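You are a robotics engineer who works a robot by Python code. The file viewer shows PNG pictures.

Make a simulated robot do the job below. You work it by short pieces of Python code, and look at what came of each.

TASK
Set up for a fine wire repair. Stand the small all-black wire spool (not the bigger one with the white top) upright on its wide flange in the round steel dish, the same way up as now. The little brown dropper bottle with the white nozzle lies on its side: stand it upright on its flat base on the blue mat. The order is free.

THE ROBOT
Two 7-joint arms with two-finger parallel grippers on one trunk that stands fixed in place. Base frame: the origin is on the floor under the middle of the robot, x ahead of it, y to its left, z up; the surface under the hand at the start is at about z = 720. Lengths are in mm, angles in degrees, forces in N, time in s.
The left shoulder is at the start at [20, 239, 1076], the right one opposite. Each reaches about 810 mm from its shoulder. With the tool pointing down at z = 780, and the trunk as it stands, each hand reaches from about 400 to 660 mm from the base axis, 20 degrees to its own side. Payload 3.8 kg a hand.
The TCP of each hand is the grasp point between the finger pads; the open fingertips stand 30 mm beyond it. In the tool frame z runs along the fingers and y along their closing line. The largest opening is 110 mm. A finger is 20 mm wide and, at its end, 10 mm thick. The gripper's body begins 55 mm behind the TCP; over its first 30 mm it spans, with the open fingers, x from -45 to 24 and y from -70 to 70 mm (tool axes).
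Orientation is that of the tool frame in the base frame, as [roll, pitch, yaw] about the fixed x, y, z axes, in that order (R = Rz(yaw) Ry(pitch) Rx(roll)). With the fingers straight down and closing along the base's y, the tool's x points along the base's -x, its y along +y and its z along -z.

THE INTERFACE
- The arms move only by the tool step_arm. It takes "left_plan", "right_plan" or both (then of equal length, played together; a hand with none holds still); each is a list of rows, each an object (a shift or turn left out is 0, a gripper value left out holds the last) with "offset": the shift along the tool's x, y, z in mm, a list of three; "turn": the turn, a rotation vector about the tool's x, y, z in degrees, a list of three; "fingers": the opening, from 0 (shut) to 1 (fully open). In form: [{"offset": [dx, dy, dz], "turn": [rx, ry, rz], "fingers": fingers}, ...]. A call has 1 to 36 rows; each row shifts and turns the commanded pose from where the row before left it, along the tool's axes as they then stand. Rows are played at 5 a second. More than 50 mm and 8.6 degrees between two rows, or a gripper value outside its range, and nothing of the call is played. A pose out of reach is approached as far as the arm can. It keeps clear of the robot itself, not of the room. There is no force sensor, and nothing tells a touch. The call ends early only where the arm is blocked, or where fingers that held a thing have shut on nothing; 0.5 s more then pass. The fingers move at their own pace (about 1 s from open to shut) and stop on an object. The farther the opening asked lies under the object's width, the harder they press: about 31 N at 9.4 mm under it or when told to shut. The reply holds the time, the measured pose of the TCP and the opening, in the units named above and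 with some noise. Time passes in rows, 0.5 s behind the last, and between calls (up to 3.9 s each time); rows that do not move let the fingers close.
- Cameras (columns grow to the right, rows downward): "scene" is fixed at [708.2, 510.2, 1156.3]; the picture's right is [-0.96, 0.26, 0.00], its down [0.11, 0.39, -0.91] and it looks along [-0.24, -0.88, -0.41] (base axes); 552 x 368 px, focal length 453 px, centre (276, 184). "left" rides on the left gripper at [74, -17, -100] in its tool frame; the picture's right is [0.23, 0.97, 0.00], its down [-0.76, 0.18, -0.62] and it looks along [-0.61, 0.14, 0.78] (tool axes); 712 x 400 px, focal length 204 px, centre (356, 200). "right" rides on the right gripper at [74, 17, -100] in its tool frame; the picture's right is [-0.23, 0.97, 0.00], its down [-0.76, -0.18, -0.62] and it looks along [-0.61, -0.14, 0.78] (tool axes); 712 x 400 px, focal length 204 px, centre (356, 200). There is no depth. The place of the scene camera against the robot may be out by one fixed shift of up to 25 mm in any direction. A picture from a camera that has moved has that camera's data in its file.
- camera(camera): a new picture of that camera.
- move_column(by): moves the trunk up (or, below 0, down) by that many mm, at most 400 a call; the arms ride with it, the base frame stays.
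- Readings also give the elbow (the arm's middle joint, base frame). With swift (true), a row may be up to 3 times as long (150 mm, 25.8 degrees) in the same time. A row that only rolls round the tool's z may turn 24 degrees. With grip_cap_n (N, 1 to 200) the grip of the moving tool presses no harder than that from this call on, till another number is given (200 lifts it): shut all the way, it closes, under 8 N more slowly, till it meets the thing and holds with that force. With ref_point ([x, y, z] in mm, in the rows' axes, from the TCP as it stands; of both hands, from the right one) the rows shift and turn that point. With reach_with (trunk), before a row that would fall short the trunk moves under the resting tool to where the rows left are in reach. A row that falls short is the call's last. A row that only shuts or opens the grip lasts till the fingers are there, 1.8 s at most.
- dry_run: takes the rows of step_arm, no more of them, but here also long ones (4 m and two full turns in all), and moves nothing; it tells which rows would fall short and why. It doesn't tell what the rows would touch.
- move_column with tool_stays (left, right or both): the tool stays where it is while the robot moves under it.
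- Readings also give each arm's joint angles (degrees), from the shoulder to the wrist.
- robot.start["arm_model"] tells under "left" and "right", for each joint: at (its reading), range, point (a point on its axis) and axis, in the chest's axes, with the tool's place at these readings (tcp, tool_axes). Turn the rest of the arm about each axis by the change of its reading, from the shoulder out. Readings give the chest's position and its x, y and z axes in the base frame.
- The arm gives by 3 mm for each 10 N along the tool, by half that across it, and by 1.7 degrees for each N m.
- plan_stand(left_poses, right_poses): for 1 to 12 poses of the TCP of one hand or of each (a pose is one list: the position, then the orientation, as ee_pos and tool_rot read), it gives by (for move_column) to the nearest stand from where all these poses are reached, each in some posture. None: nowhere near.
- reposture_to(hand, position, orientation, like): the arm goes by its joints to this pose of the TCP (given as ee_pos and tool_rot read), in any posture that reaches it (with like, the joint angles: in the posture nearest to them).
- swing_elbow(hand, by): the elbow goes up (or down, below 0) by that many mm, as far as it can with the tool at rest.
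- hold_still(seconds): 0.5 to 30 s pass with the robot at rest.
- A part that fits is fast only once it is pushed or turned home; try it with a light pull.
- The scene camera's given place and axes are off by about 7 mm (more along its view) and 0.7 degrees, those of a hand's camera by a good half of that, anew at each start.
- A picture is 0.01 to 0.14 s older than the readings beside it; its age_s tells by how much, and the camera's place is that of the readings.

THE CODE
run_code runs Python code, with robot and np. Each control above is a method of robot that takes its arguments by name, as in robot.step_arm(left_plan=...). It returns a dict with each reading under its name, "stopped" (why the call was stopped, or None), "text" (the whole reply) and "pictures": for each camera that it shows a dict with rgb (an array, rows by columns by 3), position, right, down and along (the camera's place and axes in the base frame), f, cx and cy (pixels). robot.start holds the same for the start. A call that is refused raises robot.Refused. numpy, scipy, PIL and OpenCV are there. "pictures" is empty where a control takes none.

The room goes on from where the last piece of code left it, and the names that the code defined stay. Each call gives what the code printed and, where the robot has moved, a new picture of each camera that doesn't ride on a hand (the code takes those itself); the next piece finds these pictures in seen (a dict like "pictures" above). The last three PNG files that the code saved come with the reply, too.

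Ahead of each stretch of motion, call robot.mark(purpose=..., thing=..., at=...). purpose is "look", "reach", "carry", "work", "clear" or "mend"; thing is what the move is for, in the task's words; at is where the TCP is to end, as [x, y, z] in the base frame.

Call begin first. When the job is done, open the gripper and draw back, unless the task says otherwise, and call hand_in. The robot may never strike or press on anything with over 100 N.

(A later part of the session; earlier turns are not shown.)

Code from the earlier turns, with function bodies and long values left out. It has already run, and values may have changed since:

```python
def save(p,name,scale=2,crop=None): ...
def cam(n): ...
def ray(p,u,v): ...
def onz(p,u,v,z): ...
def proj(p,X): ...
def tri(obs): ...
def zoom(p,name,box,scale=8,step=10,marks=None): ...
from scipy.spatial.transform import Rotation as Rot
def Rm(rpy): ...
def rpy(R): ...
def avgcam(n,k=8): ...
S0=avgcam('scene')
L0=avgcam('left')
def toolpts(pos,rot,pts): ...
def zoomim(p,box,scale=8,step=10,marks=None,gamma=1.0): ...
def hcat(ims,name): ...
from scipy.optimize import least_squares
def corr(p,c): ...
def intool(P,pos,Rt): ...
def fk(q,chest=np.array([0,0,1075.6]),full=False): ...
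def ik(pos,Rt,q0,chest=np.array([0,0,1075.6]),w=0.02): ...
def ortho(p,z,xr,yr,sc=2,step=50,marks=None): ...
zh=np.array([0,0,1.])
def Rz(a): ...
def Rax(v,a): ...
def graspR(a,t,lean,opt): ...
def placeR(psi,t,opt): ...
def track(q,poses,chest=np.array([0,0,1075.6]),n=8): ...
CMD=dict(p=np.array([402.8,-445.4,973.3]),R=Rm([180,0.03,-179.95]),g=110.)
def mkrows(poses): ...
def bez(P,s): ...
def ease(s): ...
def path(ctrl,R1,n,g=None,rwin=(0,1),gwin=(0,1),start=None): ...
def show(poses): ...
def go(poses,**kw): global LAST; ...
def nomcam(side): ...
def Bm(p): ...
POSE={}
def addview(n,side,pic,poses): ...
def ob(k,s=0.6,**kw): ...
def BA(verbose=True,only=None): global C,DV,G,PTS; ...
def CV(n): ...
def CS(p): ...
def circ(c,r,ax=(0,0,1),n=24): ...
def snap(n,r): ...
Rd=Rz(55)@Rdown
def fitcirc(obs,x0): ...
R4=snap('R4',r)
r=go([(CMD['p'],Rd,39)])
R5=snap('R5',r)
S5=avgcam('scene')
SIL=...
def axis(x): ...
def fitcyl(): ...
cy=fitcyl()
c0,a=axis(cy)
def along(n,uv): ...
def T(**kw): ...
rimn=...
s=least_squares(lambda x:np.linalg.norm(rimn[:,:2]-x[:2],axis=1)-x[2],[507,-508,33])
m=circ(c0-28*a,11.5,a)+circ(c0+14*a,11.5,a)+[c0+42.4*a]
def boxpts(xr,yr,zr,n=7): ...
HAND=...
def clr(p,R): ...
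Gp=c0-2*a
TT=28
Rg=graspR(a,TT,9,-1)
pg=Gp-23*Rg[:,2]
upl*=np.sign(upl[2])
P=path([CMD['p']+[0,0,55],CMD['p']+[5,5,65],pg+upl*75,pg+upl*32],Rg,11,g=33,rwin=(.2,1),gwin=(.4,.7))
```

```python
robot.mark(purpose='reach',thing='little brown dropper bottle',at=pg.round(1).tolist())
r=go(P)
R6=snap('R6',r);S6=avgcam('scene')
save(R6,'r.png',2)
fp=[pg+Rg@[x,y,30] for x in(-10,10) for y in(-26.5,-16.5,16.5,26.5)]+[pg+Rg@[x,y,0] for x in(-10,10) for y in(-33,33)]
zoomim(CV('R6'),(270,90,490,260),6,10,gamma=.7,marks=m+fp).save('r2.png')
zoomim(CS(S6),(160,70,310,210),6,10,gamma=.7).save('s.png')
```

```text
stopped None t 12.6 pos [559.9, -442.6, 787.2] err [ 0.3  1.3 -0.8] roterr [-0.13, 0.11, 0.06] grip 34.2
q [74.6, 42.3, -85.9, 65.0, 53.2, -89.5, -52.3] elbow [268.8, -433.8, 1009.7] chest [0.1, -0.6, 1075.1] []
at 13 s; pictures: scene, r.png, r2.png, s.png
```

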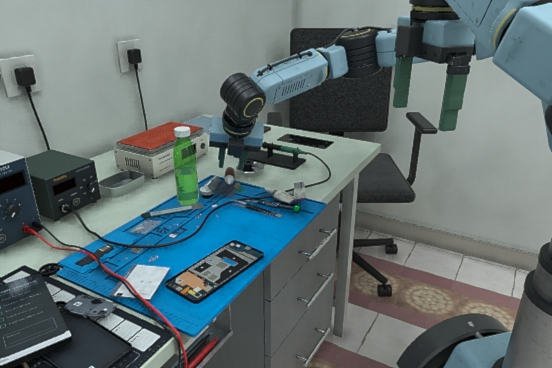

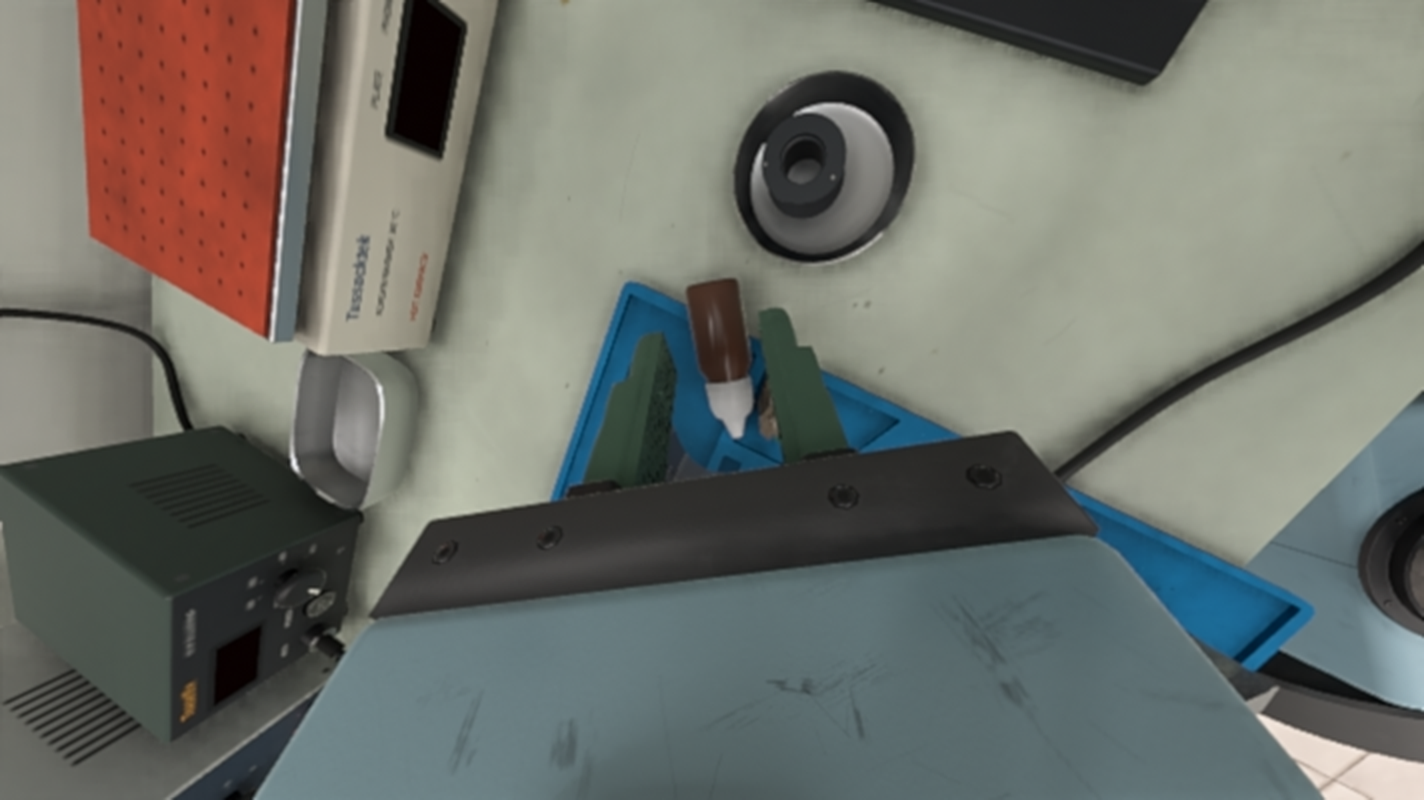

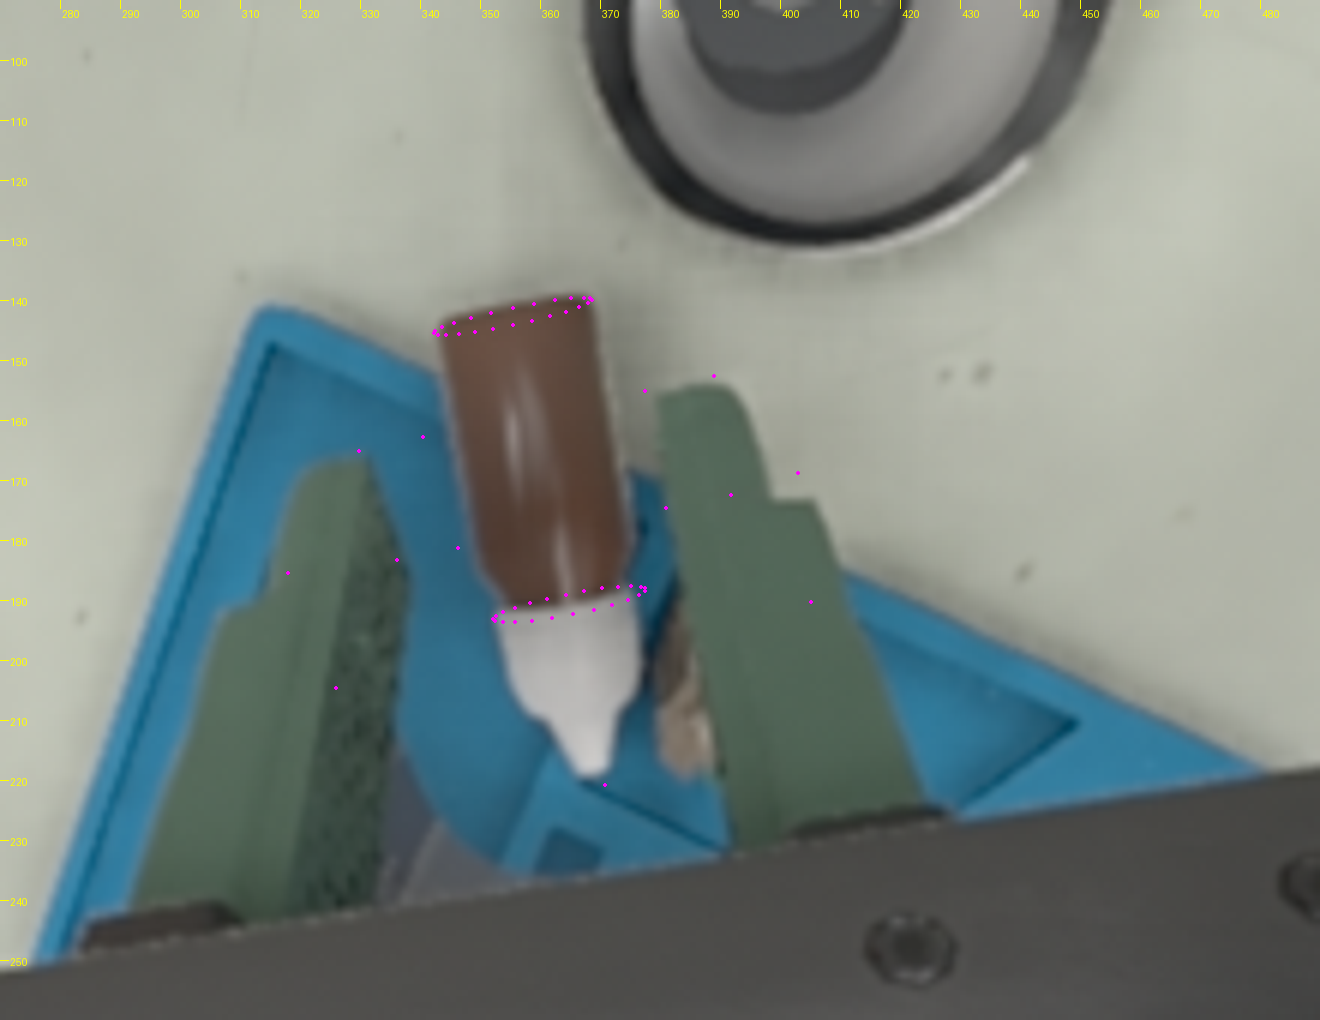

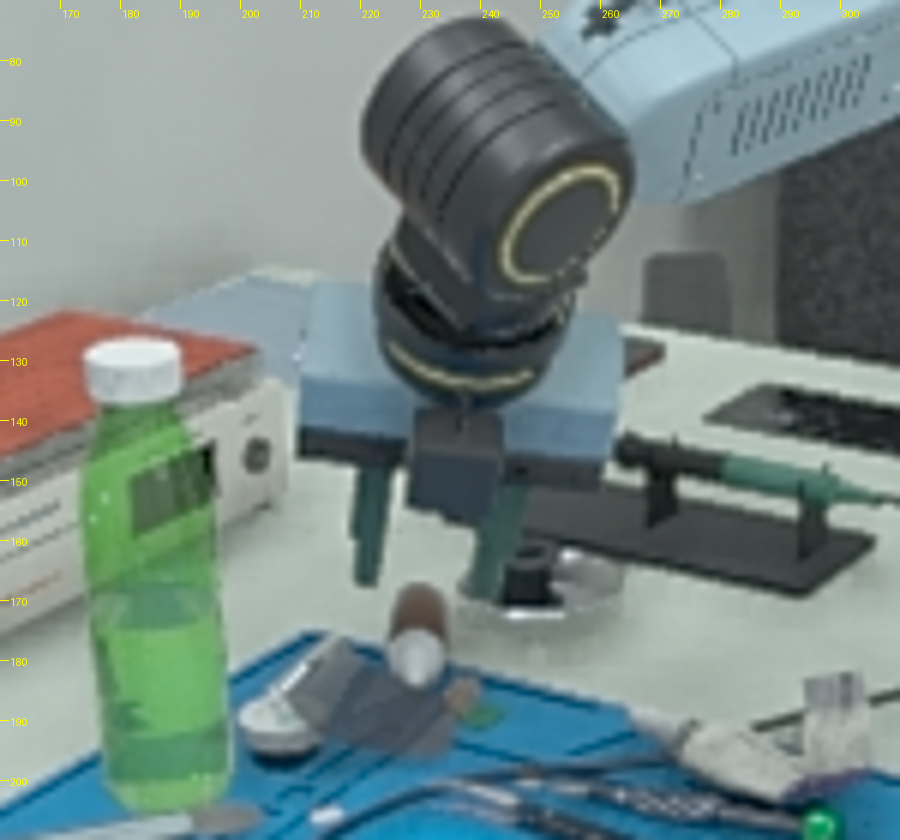

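```python
ob('matfar',.8,R6=(313,141));ob('matnear',1.2,R6=(657,305.5));ob('speck1',R6=(433.7,152));ob('speck2',R6=(440.5,185.3));ob('tip',R6=(368.8,219));ob('cA',R6=(450,210.5))
BA(only=('matfar','matnear','speck1','speck2','tip','cA','spoolbot','spooltop','white','chip1'))
SIL['R6']=[(343.3,148),(346,166),(349,183),(369,143),(372.3,160),(375.3,178)]
SIL['R2']=SIL['R2'][:5]
cy=fitcyl();c0,a=axis(cy)
print(along('R6',(355.5,142)),along('R6',(364,191)),along('R6',(368.8,219)),(PTS['tip']-c0)@a)
Gp=c0-3*a;Rg=graspR(a,TT,9,-1);pg=Gp-23*Rg[:,2];print(pg)
print(np.array([pg+Rg@[x,y,30] for x in(-10,10) for y in(-27,-11,11,27)]))
zoomim(CV('R6'),(325,130,405,230),10,5,gamma=.7,marks=[c0+s*a+k*11.3*np.cross(a,zh) for s in range(-28,12,5) for k in(-1,1)]+[c0+42*a]).save('r2.png')
```

```text
cost 29.622956990027504 148
[[-14.55, -1.76, -9.0, -0.5, 0.41, -0.07], [0.88, 0.9, -6.79, -0.22, 0.4, -0.02], [-1.56, -0.96, -3.92, -0.08, 0.07, 0.01]] [  9.6  29.6  23.4 -63.   24.7  44.7]
cA [ 506.2 -398.9  724.3] sd [0.5 0.6 1. ] [('R1', [-0.0, 0.2]), ('R2', [-0.0, -0.4]), ('R6', [-0.3, 0.2])]
chip1 [ 538.7 -411.1  721.6] sd [0.7 1.2 1.6] [('R1', [-0.1, 0.2]), ('R2', [0.1, -0.1]), ('L0', [-0.2, -0.3]), ('R0', [0.1, -0.1])]
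matfar [ 602.4 -502.8  723.3] sd [0.7 1.  0.9] [('S0', [0.4, -0.1]), ('L0', [-0.2, -0.0]), ('R0', [-0.6, 0.7]), ('R1', [0.3, 0.2]), ('R2', [0.2, -0.1]), ('R6', [0.6, -0.7])]
matnear [ 389.6 -285.1  723.1] sd [0.6 0.9 0.9] [('S0', [-0.1, 0.5]), ('L0', [-0.9, 0.1]), ('R0', [0.8, 0.3]), ('R3', [0.2, -0.2]), ('R6', [0.2, -0.2])]
speck1 [ 503.  -451.5  718.3] sd [0.5 0.7 0.9] [('R1', [-0.1, -0.5]), ('R0', [-0.2, 0.1]), ('L0', [0.3, 0.3]), ('R2', [0.3, 0.8]), ('R6', [0.0, -0.1])]
speck2 [ 506.4 -421.7  718.3] sd [0.5 0.6 0.9] [('R1', [0.0, -0.1]), ('L0', [0.2, 0.1]), ('R3', [-0.1, 0.2]), ('R2', [-0.1, -0.1]), ('R6', [-0.2, 0.1])]
spoolbot [ 559.1 -274.   721.1] sd [0.7 0.7 1.2] [('R1', [-0.0, 0.1]), ('S0', [0.1, 0.1])]
spooltop [ 559.9 -273.7  743. ] sd [0.6 0.5 1. ] [('R1', [0.0, -0.1]), ('S0', [-0.1, 0.0]), ('L0', [-0.0, 0.3])]
tip [ 574.4 -414.5  734.4] sd [0.6 0.6 1. ] [('S0', [-0.5, 1.1]), ('L0', [-0.2, -0.2]), ('R0', [-0.3, -0.4]), ('R1', [0.1, 0.1]), ('R2', [-0.3, 0.2]), ('R6', [0.3, 0.3])]
white [ 619.7 -343.5  721. ] sd [1.  0.7 1.2] [('S0', [-0.2, -0.1]), ('L0', [-0.1, -0.2]), ('R0', [0.2, 0.1]), ('R1', [0.0, -0.1]), ('R2', [0.0, -0.1])]
[566.3 736.3  79.   -2.8  11.6] [-0.6  0.3  1.  -0.8  0.3  0.7 -1.1  0.4  2.1 -0.3  0.4 -0.8  0.1 -1.
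 -0.3  0.2  0.1 -0.2 -0.7 -0.2 -0.  -0.5 -0.2 -0.4  0.3 -0.6  0.  -0.7
  0.1  0.4 -0.3  0.1  0.   0.3 -0.1  0.3]
-28.407669338505414 14.535936657999304 41.0419408106958 41.300576514438504
[ 564.9 -445.8  755.9]
[[ 594.6 -458.2  729.6]
 [ 579.  -455.3  727.1]
 [ 557.7 -451.4  723.7]
 [ 542.1 -448.5  721.2]
 [ 589.9 -474.8  739.8]
 [ 574.3 -471.9  737.3]
 [ 553.  -467.9  733.8]
 [ 537.4 -465.1  731.3]]
at 13 s; pictures: r2.png
```

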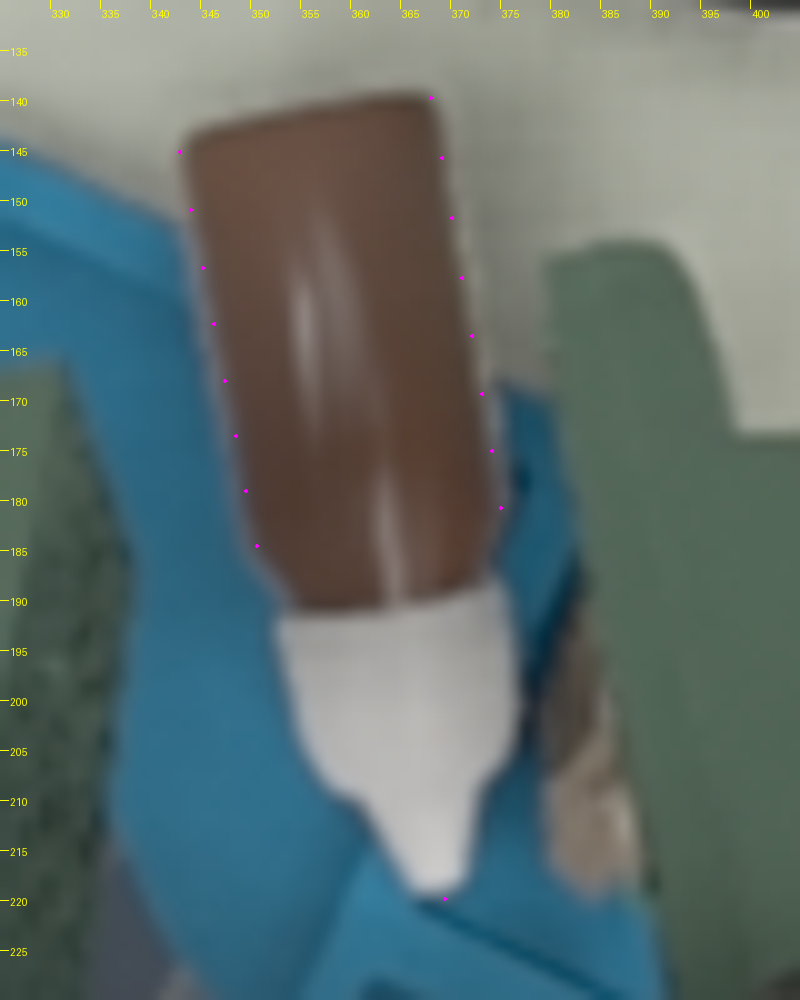

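```python
cy[3]=-2.0;c0,a=axis(cy)
ZG=26.5;SG=-4
Gp=c0+SG*a;Rg=graspR(a,TT,8,-1);pg=Gp-ZG*Rg[:,2];print(pg,clr(pg,Rg))
print(np.array([pg+Rg@[-10,y,30] for y in(-27,-11,11,17,27)]))
robot.mark(purpose='reach',thing='little brown dropper bottle',at=pg.round(1).tolist())
P=path([pg+upl*15,pg],Rg,5,rwin=(0,.6))
P+=[(pg,Rg,33),(pg,Rg,0)]
r=go(P,grip_cap_n=10)
R7=snap('R7',r);S7=avgcam('scene')
zoomim(CV('R7'),(270,90,490,260),6,10,gamma=.7,marks=[c0+s*a+k*11.3*np.cross(a,zh) for s in range(-28,12,5) for k in(-1,1)]+[c0+42*a]).save('r2.png')
zoomim(CS(S7),(160,70,310,210),6,10,gamma=.7).save('s.png')
```

```text
[ 564.9 -445.3  759.1] {'body': 24, 'motor': 39, 'neck': 46, 'wrist': 43, 'cam': 123}
[[ 594.2 -457.3  732.2]
 [ 578.6 -454.4  730. ]
 [ 557.2 -450.3  726.9]
 [ 551.4 -449.2  726.1]
 [ 541.7 -447.4  724.7]]
stopped None t 15.2 pos [564.9, -445.8, 759.4] err [ 0.  -0.5  0.3] roterr [-0.12, -0.05, 0.25] grip 23.3
q [72.3, 38.5, -86.2, 57.6, 52.4, -86.8, -53.4] elbow [280.0, -414.6, 995.8] chest [0.1, -0.6, 1075.1] []
at 15 s; pictures: scene, r2.png, s.png
```

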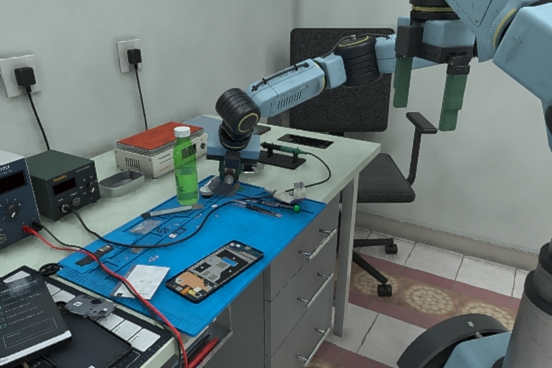

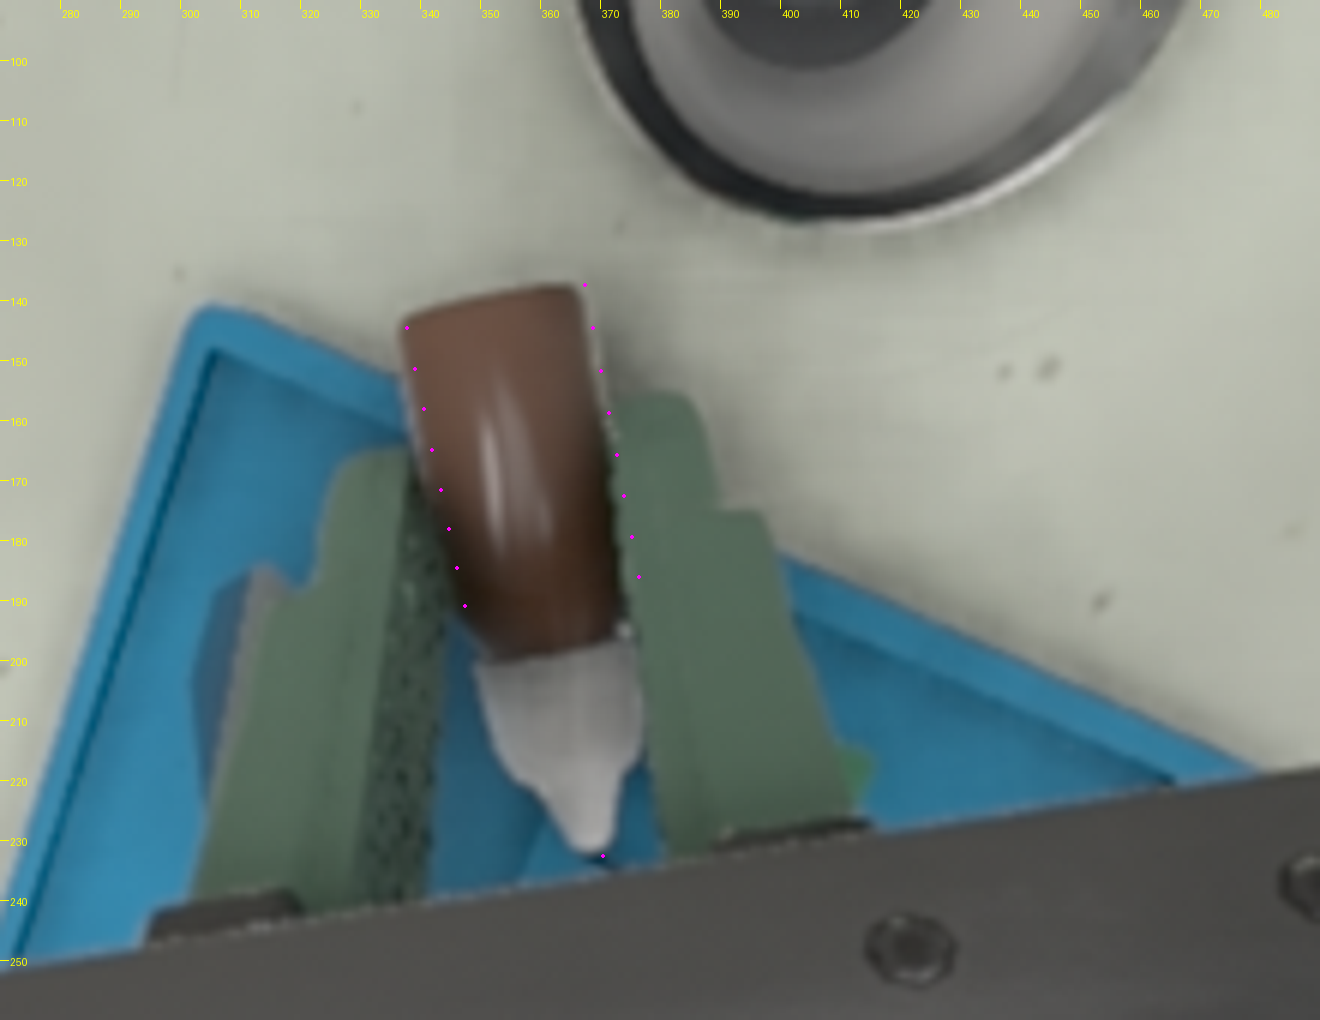

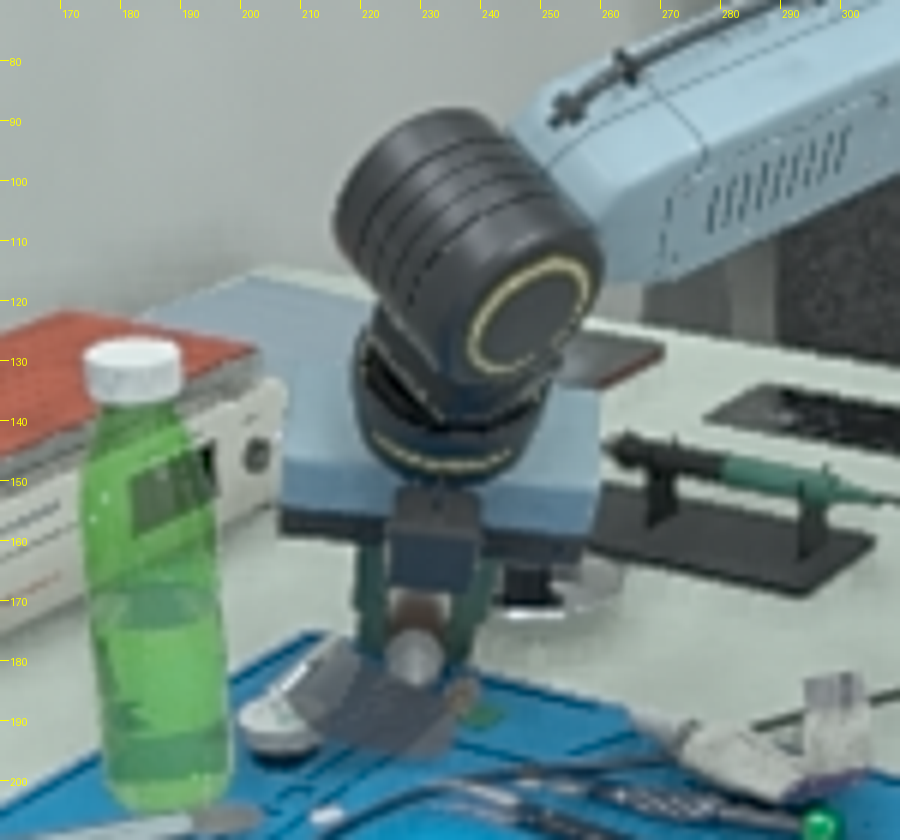

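```python
print('base s',along('R7',(351.5,140.3)))
HB=24.6  # grip point above the bottle's base
Rp=placeR(10,TT,-1);Bp=np.array([545,-220,720.3]);pp=Bp+[0,0,HB]-ZG*Rp[:,2]
at_=Rg.T@a;print(Rp@at_*100,pp)
ph=pp+[0,0,18]
P=path([pg+upl*110,pg+[-30,20,130],(520,-290,880),ph+[0,0,120],ph],Rp,24,rwin=(.12,.95))
show(P)
OB={'glue':((455,-330),50,778),'iron':((400,-545),45,785),'iron2':((460,-600),45,785),'film':((600,-415),50,760),'dish':((507,-508),36,745)}
BOT=np.array([q for s in(-HB,0,20,45) for q in circ(np.array([0,0,ZG])+s*at_,11.6,at_,8)])
def clr2(p,R):
    W=p+np.vstack(list(HAND.values())+[BOT])@R.T;o={}
    for k,(c,rad,top) in OB.items():
        o[k]=round(float(np.hypot(np.maximum(np.linalg.norm(W[:,:2]-c,axis=1)-rad,0),np.maximum(W[:,2]-top,0)).min()))
    W=p+np.vstack(list(HAND.values()))@R.T
    o['table']=round(float(np.hypot(np.maximum(-(W[:,:2]-[389.6,-285])@[.71,-.70],0),np.maximum(W[:,2]-725,0)).min()))
    o['green']=min(clr(p,R).values());return o
for p,R,g in P:print(p+ZG*R[:,2],clr2(p,R))
```

```text
base s -28.681053660733475
[  0.  -0. 100.] [ 522.  -224.1  757.3]
rows 24 max mm 23.88001753396971 max deg 8.375298538142411
every row is in reach
[ 565.3 -458.8  737.9] {'glue': 32, 'iron': 113, 'iron2': 104, 'film': 0, 'dish': 14, 'table': 55, 'green': 24}
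[ 564.6 -458.6  742.6] {'glue': 33, 'iron': 114, 'iron2': 104, 'film': 0, 'dish': 14, 'table': 59, 'green': 24}
[ 563.4 -458.1  750.1] {'glue': 35, 'iron': 116, 'iron2': 103, 'film': 0, 'dish': 14, 'table': 67, 'green': 26}
[ 561.7 -457.1  760.4] {'glue': 41, 'iron': 115, 'iron2': 103, 'film': 0, 'dish': 17, 'table': 78, 'green': 29}
[ 559.7 -455.1  773.1] {'glue': 51, 'iron': 114, 'iron2': 104, 'film': 2, 'dish': 24, 'table': 92, 'green': 34}
[ 557.2 -451.4  787.9] {'glue': 64, 'iron': 113, 'iron2': 106, 'film': 17, 'dish': 36, 'table': 109, 'green': 41}
[ 554.  -444.9  804.2] {'glue': 77, 'iron': 114, 'iron2': 111, 'film': 33, 'dish': 50, 'table': 129, 'green': 51}
[ 550.4 -433.7  820.3] {'glue': 80, 'iron': 120, 'iron2': 122, 'film': 48, 'dish': 66, 'table': 149, 'green': 59}
[ 546.7 -416.6  833.9] {'glue': 82, 'iron': 131, 'iron2': 140, 'film': 57, 'dish': 84, 'table': 165, 'green': 71}
[ 543.6 -394.8  843.3] {'glue': 77, 'iron': 146, 'iron2': 161, 'film': 65, 'dish': 102, 'table': 176, 'green': 84}
[ 541.3 -370.5  849.1] {'glue': 65, 'iron': 164, 'iron2': 182, 'film': 70, 'dish': 121, 'table': 181, 'green': 97}
[ 539.9 -345.1  852. ] {'glue': 59, 'iron': 183, 'iron2': 205, 'film': 77, 'dish': 142, 'table': 179, 'green': 110}
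[ 539.2 -319.7  852.6] {'glue': 56, 'iron': 183, 'iron2': 223, 'film': 87, 'dish': 162, 'table': 174, 'green': 122}
[ 539.1 -295.1  850.8] {'glue': 57, 'iron': 185, 'iron2': 233, 'film': 98, 'dish': 181, 'table': 167, 'green': 133}
[ 539.5 -272.2  846.1] {'glue': 59, 'iron': 192, 'iron2': 246, 'film': 110, 'dish': 200, 'table': 153, 'green': 143}
[ 540.2 -252.4  837.7] {'glue': 61, 'iron': 202, 'iron2': 257, 'film': 121, 'dish': 210, 'table': 130, 'green': 151}
[ 541.2 -237.5  825.6] {'glue': 63, 'iron': 214, 'iron2': 260, 'film': 129, 'dish': 206, 'table': 108, 'green': 159}
[ 542.3 -228.3  811.5] {'glue': 47, 'iron': 216, 'iron2': 261, 'film': 134, 'dish': 201, 'table': 83, 'green': 162}
[ 543.3 -223.5  797.9] {'glue': 44, 'iron': 210, 'iron2': 261, 'film': 137, 'dish': 196, 'table': 60, 'green': 165}
[ 544.1 -221.2  785.9] {'glue': 31, 'iron': 206, 'iron2': 260, 'film': 134, 'dish': 192, 'table': 43, 'green': 168}
[ 544.6 -220.3  776.2] {'glue': 17, 'iron': 204, 'iron2': 259, 'film': 131, 'dish': 189, 'table': 33, 'green': 170}
[ 544.9 -220.1  769. ] {'glue': 7, 'iron': 203, 'iron2': 259, 'film': 130, 'dish': 188, 'table': 29, 'green': 172}
[ 545.  -220.   764.5] {'glue': 2, 'iron': 203, 'iron2': 259, 'film': 129, 'dish': 187, 'table': 28, 'green': 172}
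[ 545.  -220.   762.9] {'glue': 0, 'iron': 203, 'iron2': 259, 'film': 128, 'dish': 187, 'table': 27, 'green': 172}
at 15 s; pictures: scene
```

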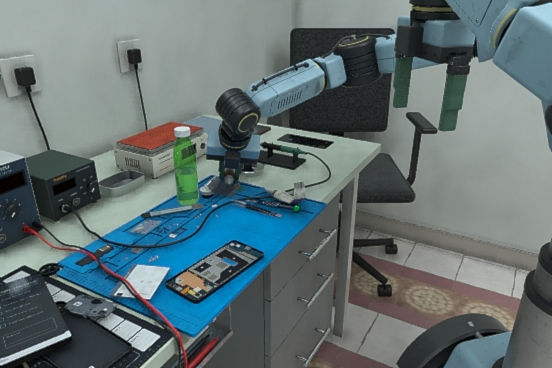

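```python
print(T(S0=(303.5,182.3),L0=(179,112),R0=(458,101)),T(S0=(294,183),L0=(193,132),R0=(472.5,127)))
Rp=placeR(5,TT,-1);Bp=np.array([548,-200,720.3]);pp=Bp+[0,0,HB]-ZG*Rp[:,2]
ph=pp+[0,0,18]
P=path([pg+upl*110,pg+[-30,20,130],(520,-280,880),ph+[0,0,120],ph],Rp,25,rwin=(.12,.95))
show(P)
for p,R,g in P[8::2]+[(pp,Rp,0)]:print(p+ZG*R[:,2],clr2(p,R))
```

```text
(array([ 432.2, -305.4,  769.4]), [array([1. , 0.2]), array([-0.4, -2.9]), array([-0.1,  4.7])]) (array([ 462.3, -286.2,  779.8]), [array([-0.3,  0.2]), array([-0.5,  0.3]), array([ 0.4, -0.9])])
rows 25 max mm 24.119862158659032 max deg 8.222341689815106
every row is in reach
[ 547.2 -418.5  832.1] {'glue': 82, 'iron': 129, 'iron2': 138, 'film': 57, 'dish': 82, 'table': 162, 'green': 67}
[ 542.1 -373.4  847.9] {'glue': 67, 'iron': 162, 'iron2': 180, 'film': 69, 'dish': 119, 'table': 181, 'green': 94}
[ 540.3 -322.7  852.8] {'glue': 57, 'iron': 192, 'iron2': 226, 'film': 85, 'dish': 160, 'table': 176, 'green': 120}
[ 540.8 -273.5  849.6] {'glue': 63, 'iron': 203, 'iron2': 256, 'film': 111, 'dish': 200, 'table': 162, 'green': 143}
[ 542.9 -232.2  835.7] {'glue': 73, 'iron': 230, 'iron2': 276, 'film': 137, 'dish': 225, 'table': 127, 'green': 164}
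[ 545.4 -208.6  810.3] {'glue': 66, 'iron': 239, 'iron2': 285, 'film': 152, 'dish': 221, 'table': 85, 'green': 176}
[ 547.2 -201.3  785.3] {'glue': 33, 'iron': 235, 'iron2': 288, 'film': 153, 'dish': 217, 'table': 57, 'green': 183}
[ 547.9 -200.1  768.8] {'glue': 18, 'iron': 234, 'iron2': 289, 'film': 150, 'dish': 214, 'table': 50, 'green': 186}
[ 548.  -200.   762.9] {'glue': 16, 'iron': 233, 'iron2': 289, 'film': 149, 'dish': 213, 'table': 48, 'green': 187}
[ 548.  -200.   744.9] {'glue': 15, 'iron': 232, 'iron2': 289, 'film': 144, 'dish': 211, 'table': 35, 'green': 187}
at 15 s; pictures: scene
```

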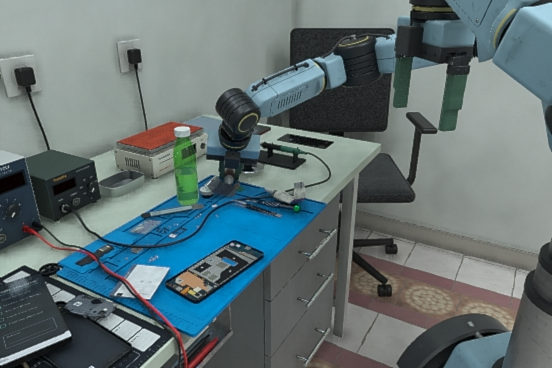

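```python
Rp=placeR(0,TT,-1);Bp=np.array([550,-199,720.3]);pp=Bp+[0,0,HB]-ZG*Rp[:,2]
ph=pp+[0,0,18]
P=path([pg+upl*110,pg+[-30,20,130],(520,-280,880),ph+[0,0,120],ph],Rp,25,rwin=(.11,.95))
show(P);print(clr2(pp,Rp))
robot.mark(purpose='carry',thing='little brown dropper bottle',at=pp.round(1).tolist())
r=go(P)
R8=snap('R8',r);S8=avgcam('scene');L8=avgcam('left')
save(R8,'r.png',2)
p,R=POSE['R8'];g8=p+ZG*R[:,2];a8=R@at_
m=circ(g8-HB*a8,11.5,a8,12)+circ(g8+18.3*a8,11.5,a8,12)+[g8+45.3*a8]
hcat([zoomim(CV('R8'),(310,120,410,245),7,10,gamma=.7,marks=m),zoomim(CV('R7'),(310,120,410,245),7,10,gamma=.7)],'r2.png')
zoomim(CS(S8),(215,150,345,260),9,10,gamma=.7,marks=m).save('s.png')
```

```text
rows 25 max mm 24.26965768736853 max deg 8.298707496075885
every row is in reach
{'glue': 24, 'iron': 245, 'iron2': 299, 'film': 150, 'dish': 220, 'table': 35, 'green': 193}
stopped stopped in row 9 (right hand): the held thing left the tool; the commanded pose is now the measured one t 17.6 pos [543.6, -414.4, 851.2] err [  17.  -215.4   75.9] roterr [-54.54, 57.57, 44.41] grip 6.7
q [77.1, 50.9, -78.4, 81.1, 60.1, -92.3, -34.8] elbow [243.2, -469.4, 1032.0] chest [-0.1, -0.1, 1075.0] []
at 18 s; pictures: scene, r.png, r2.png, s.png
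```

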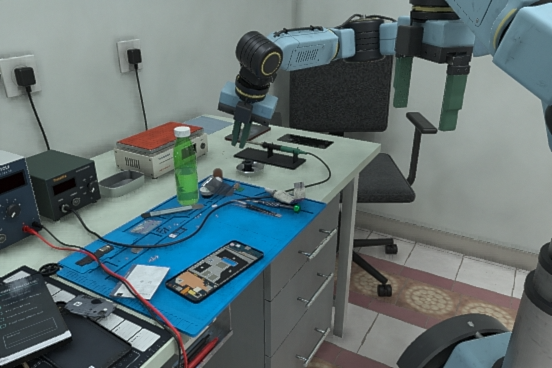

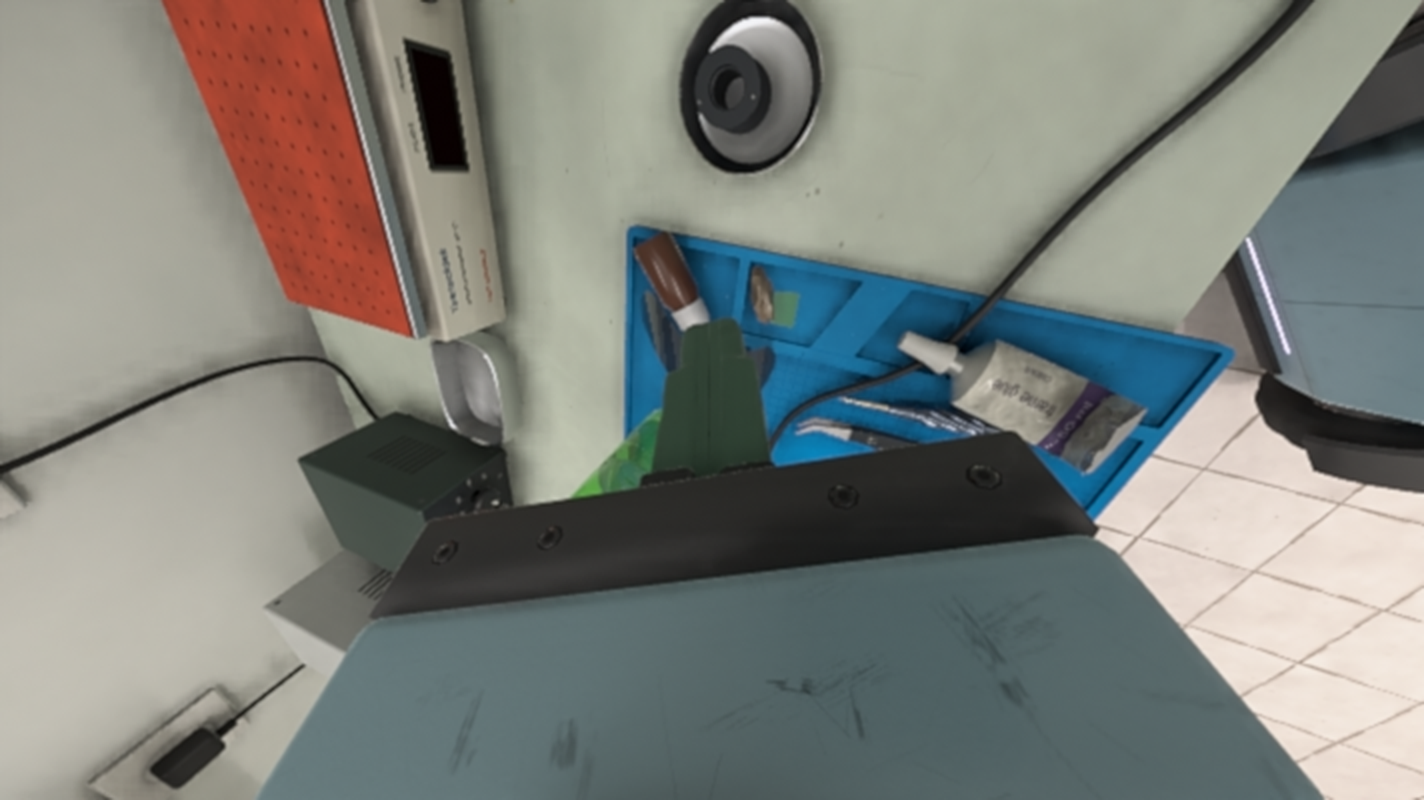

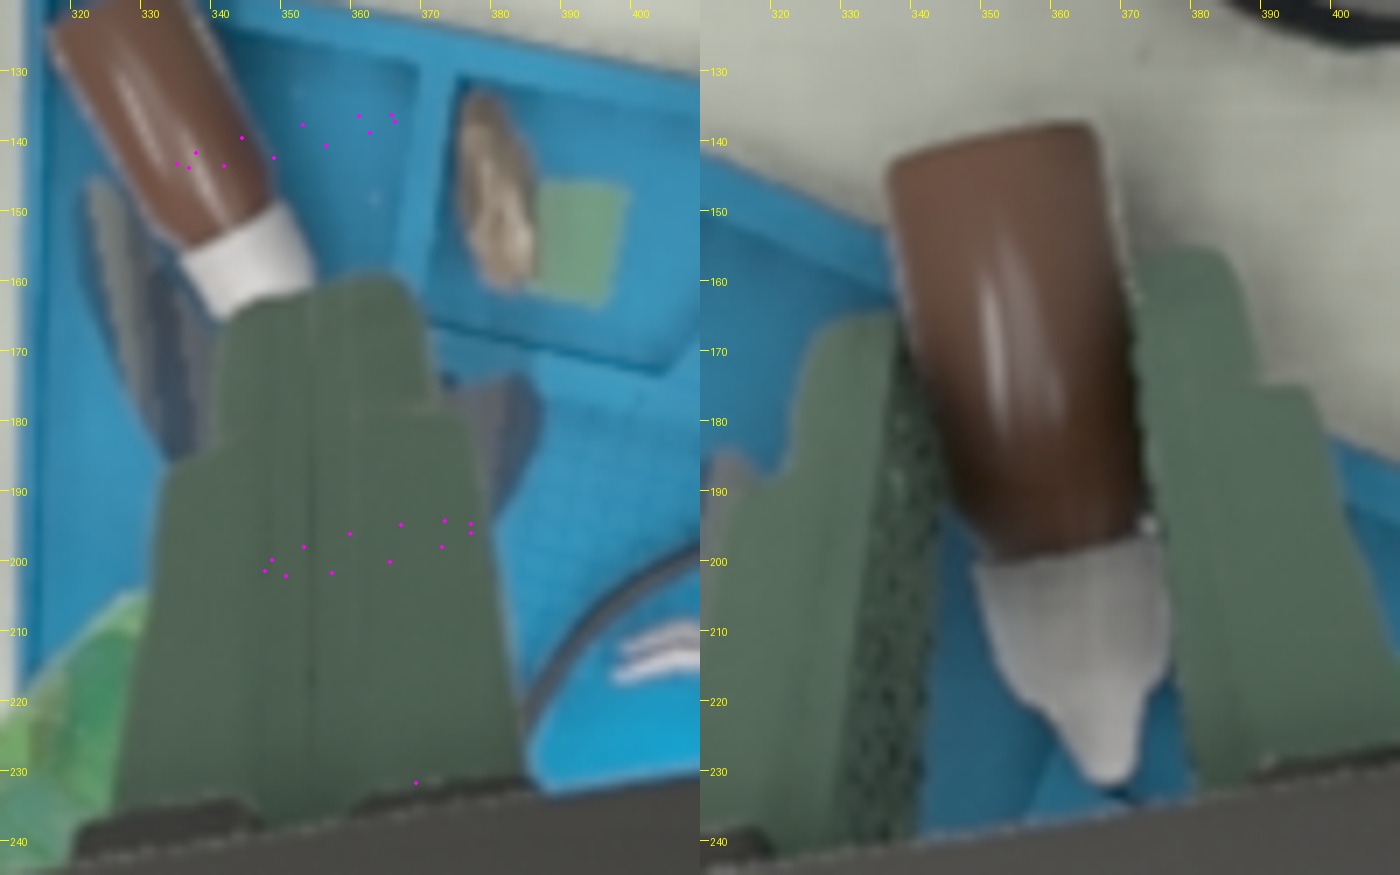

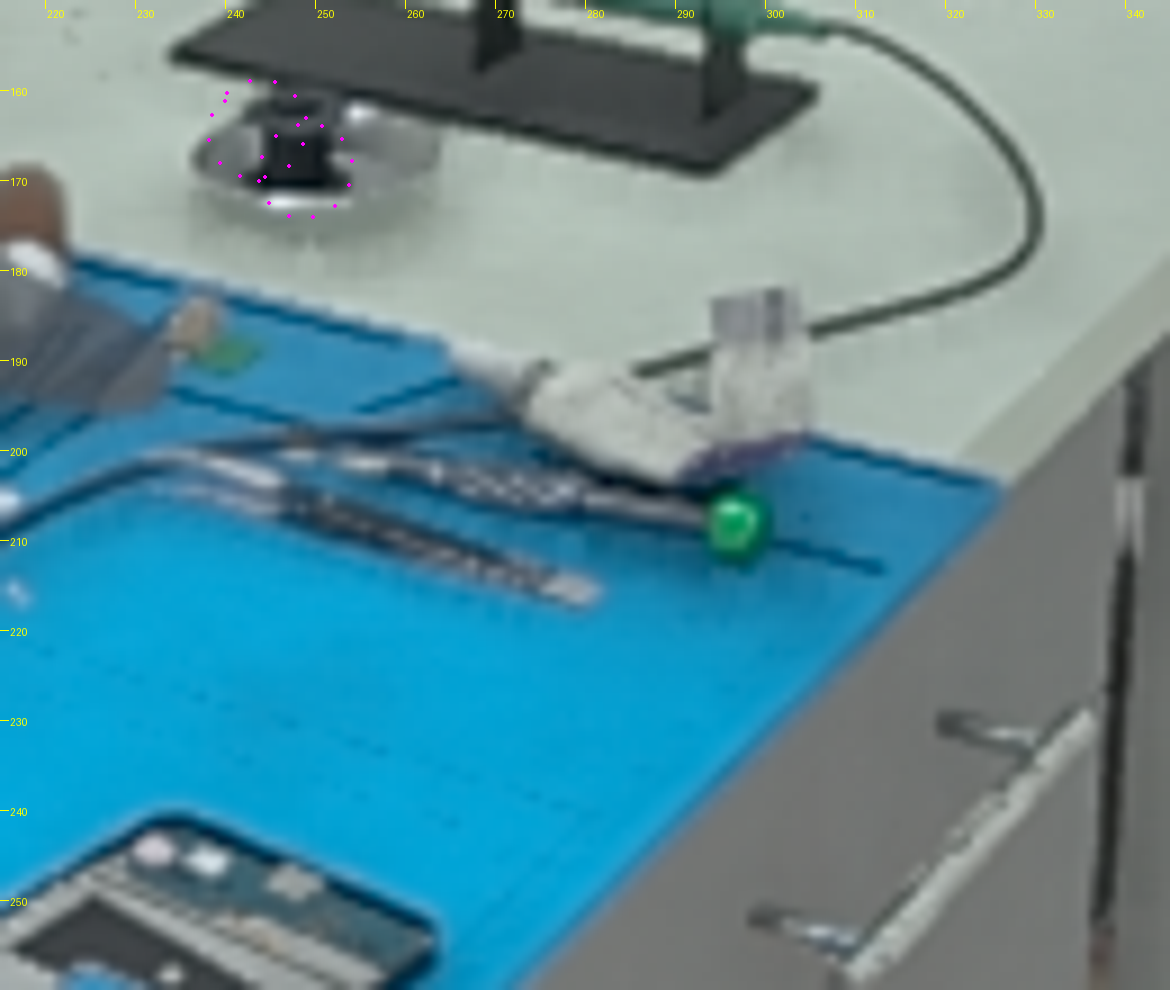

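```python
print(r['text'])
R8=avgcam('right');S8=avgcam('scene');L8=avgcam('left')
addview('R8','right',R8,[]);print(POSE['R8'][0],rpy(POSE['R8'][1]))
addview('R8','right',R8,[(np.array(r['right_ee_pos']),Rm(r['right_tool_rot']))])
CMD.update(p=POSE['R8'][0],R=POSE['R8'][1],g=0.)
def go(poses,**kw):
    global LAST
    LAST=robot.step_arm(right_plan=mkrows(poses),**kw)
    CMD.update(p=poses[-1][0],R=poses[-1][1],g=poses[-1][2])
    print('stopped',LAST['stopped'],'t',LAST['t'],'pos',LAST['right_ee_pos'],'err',np.array(LAST['right_ee_pos'])-CMD['p'],'roterr',np.degrees(Rot.from_matrix(Rm(LAST['right_tool_rot'])@CMD['R'].T).as_rotvec()).round(2).tolist(),'grip',LAST['right_grip_width'])
    print('q',LAST['right_joint angles'],'elbow',LAST['right_elbow'],'chest',LAST['chest position'])
    if LAST['stopped']: CMD.update(p=np.array(LAST['right_ee_pos']),R=Rm(LAST['right_tool_rot']))
    return LAST
def withrgb(p,q): d=dict(p);d['rgb']=q['rgb'];return d
hcat([zoomim(S0,(190,155,250,210),11,5,gamma=.7),zoomim(S8,(190,155,250,210),11,5,gamma=.7)],'s.png')
hcat([zoomim(L0,(100,135,195,205),7,5,gamma=.7),zoomim(L8,(100,135,195,205),7,5,gamma=.7)],'l.png')
zoomim(R8,(300,85,440,205),9,5,gamma=.7).save('r.png')
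```

```text
t: 17.6
left_ee_pos: [355.1, -34.3, 1010.8]
left_tool_rot: [180.0, 0.0, -180.0]
left_grip_width: 109.8
left_joint angles: [87.4, 4.3, -64.7, 98.4, 91.1, -115.2, 93.9]
left_elbow: [344.7, 236.8, 1075.6]
right_ee_pos: [543.6, -414.4, 851.2]
right_tool_rot: [-162.9, -13.7, -118.3]
right_grip_width: 6.7
right_joint angles: [77.1, 50.9, -78.4, 81.1, 60.1, -92.3, -34.8]
right_elbow: [243.2, -469.4, 1032.0]
right joints allow a turn about the tool's z of: [280.0, -140.0]
trunk travel left (down, up): [-172.0, 398.0]
chest position: [-0.1, -0.1, 1075.0]
chest axes: [[1.0, 0.0, 0.0002], [0.0, 1.0, 0.0001], [-0.0002, -0.0001, 1.0]]
stopped in row 9 (right hand): the held thing left the tool; the commanded pose is now the measured one
[ 544.8 -413.9  852.9] [-162.9  -13.7 -118.3]
at 18 s; pictures: s.png, l.png, r.png
```

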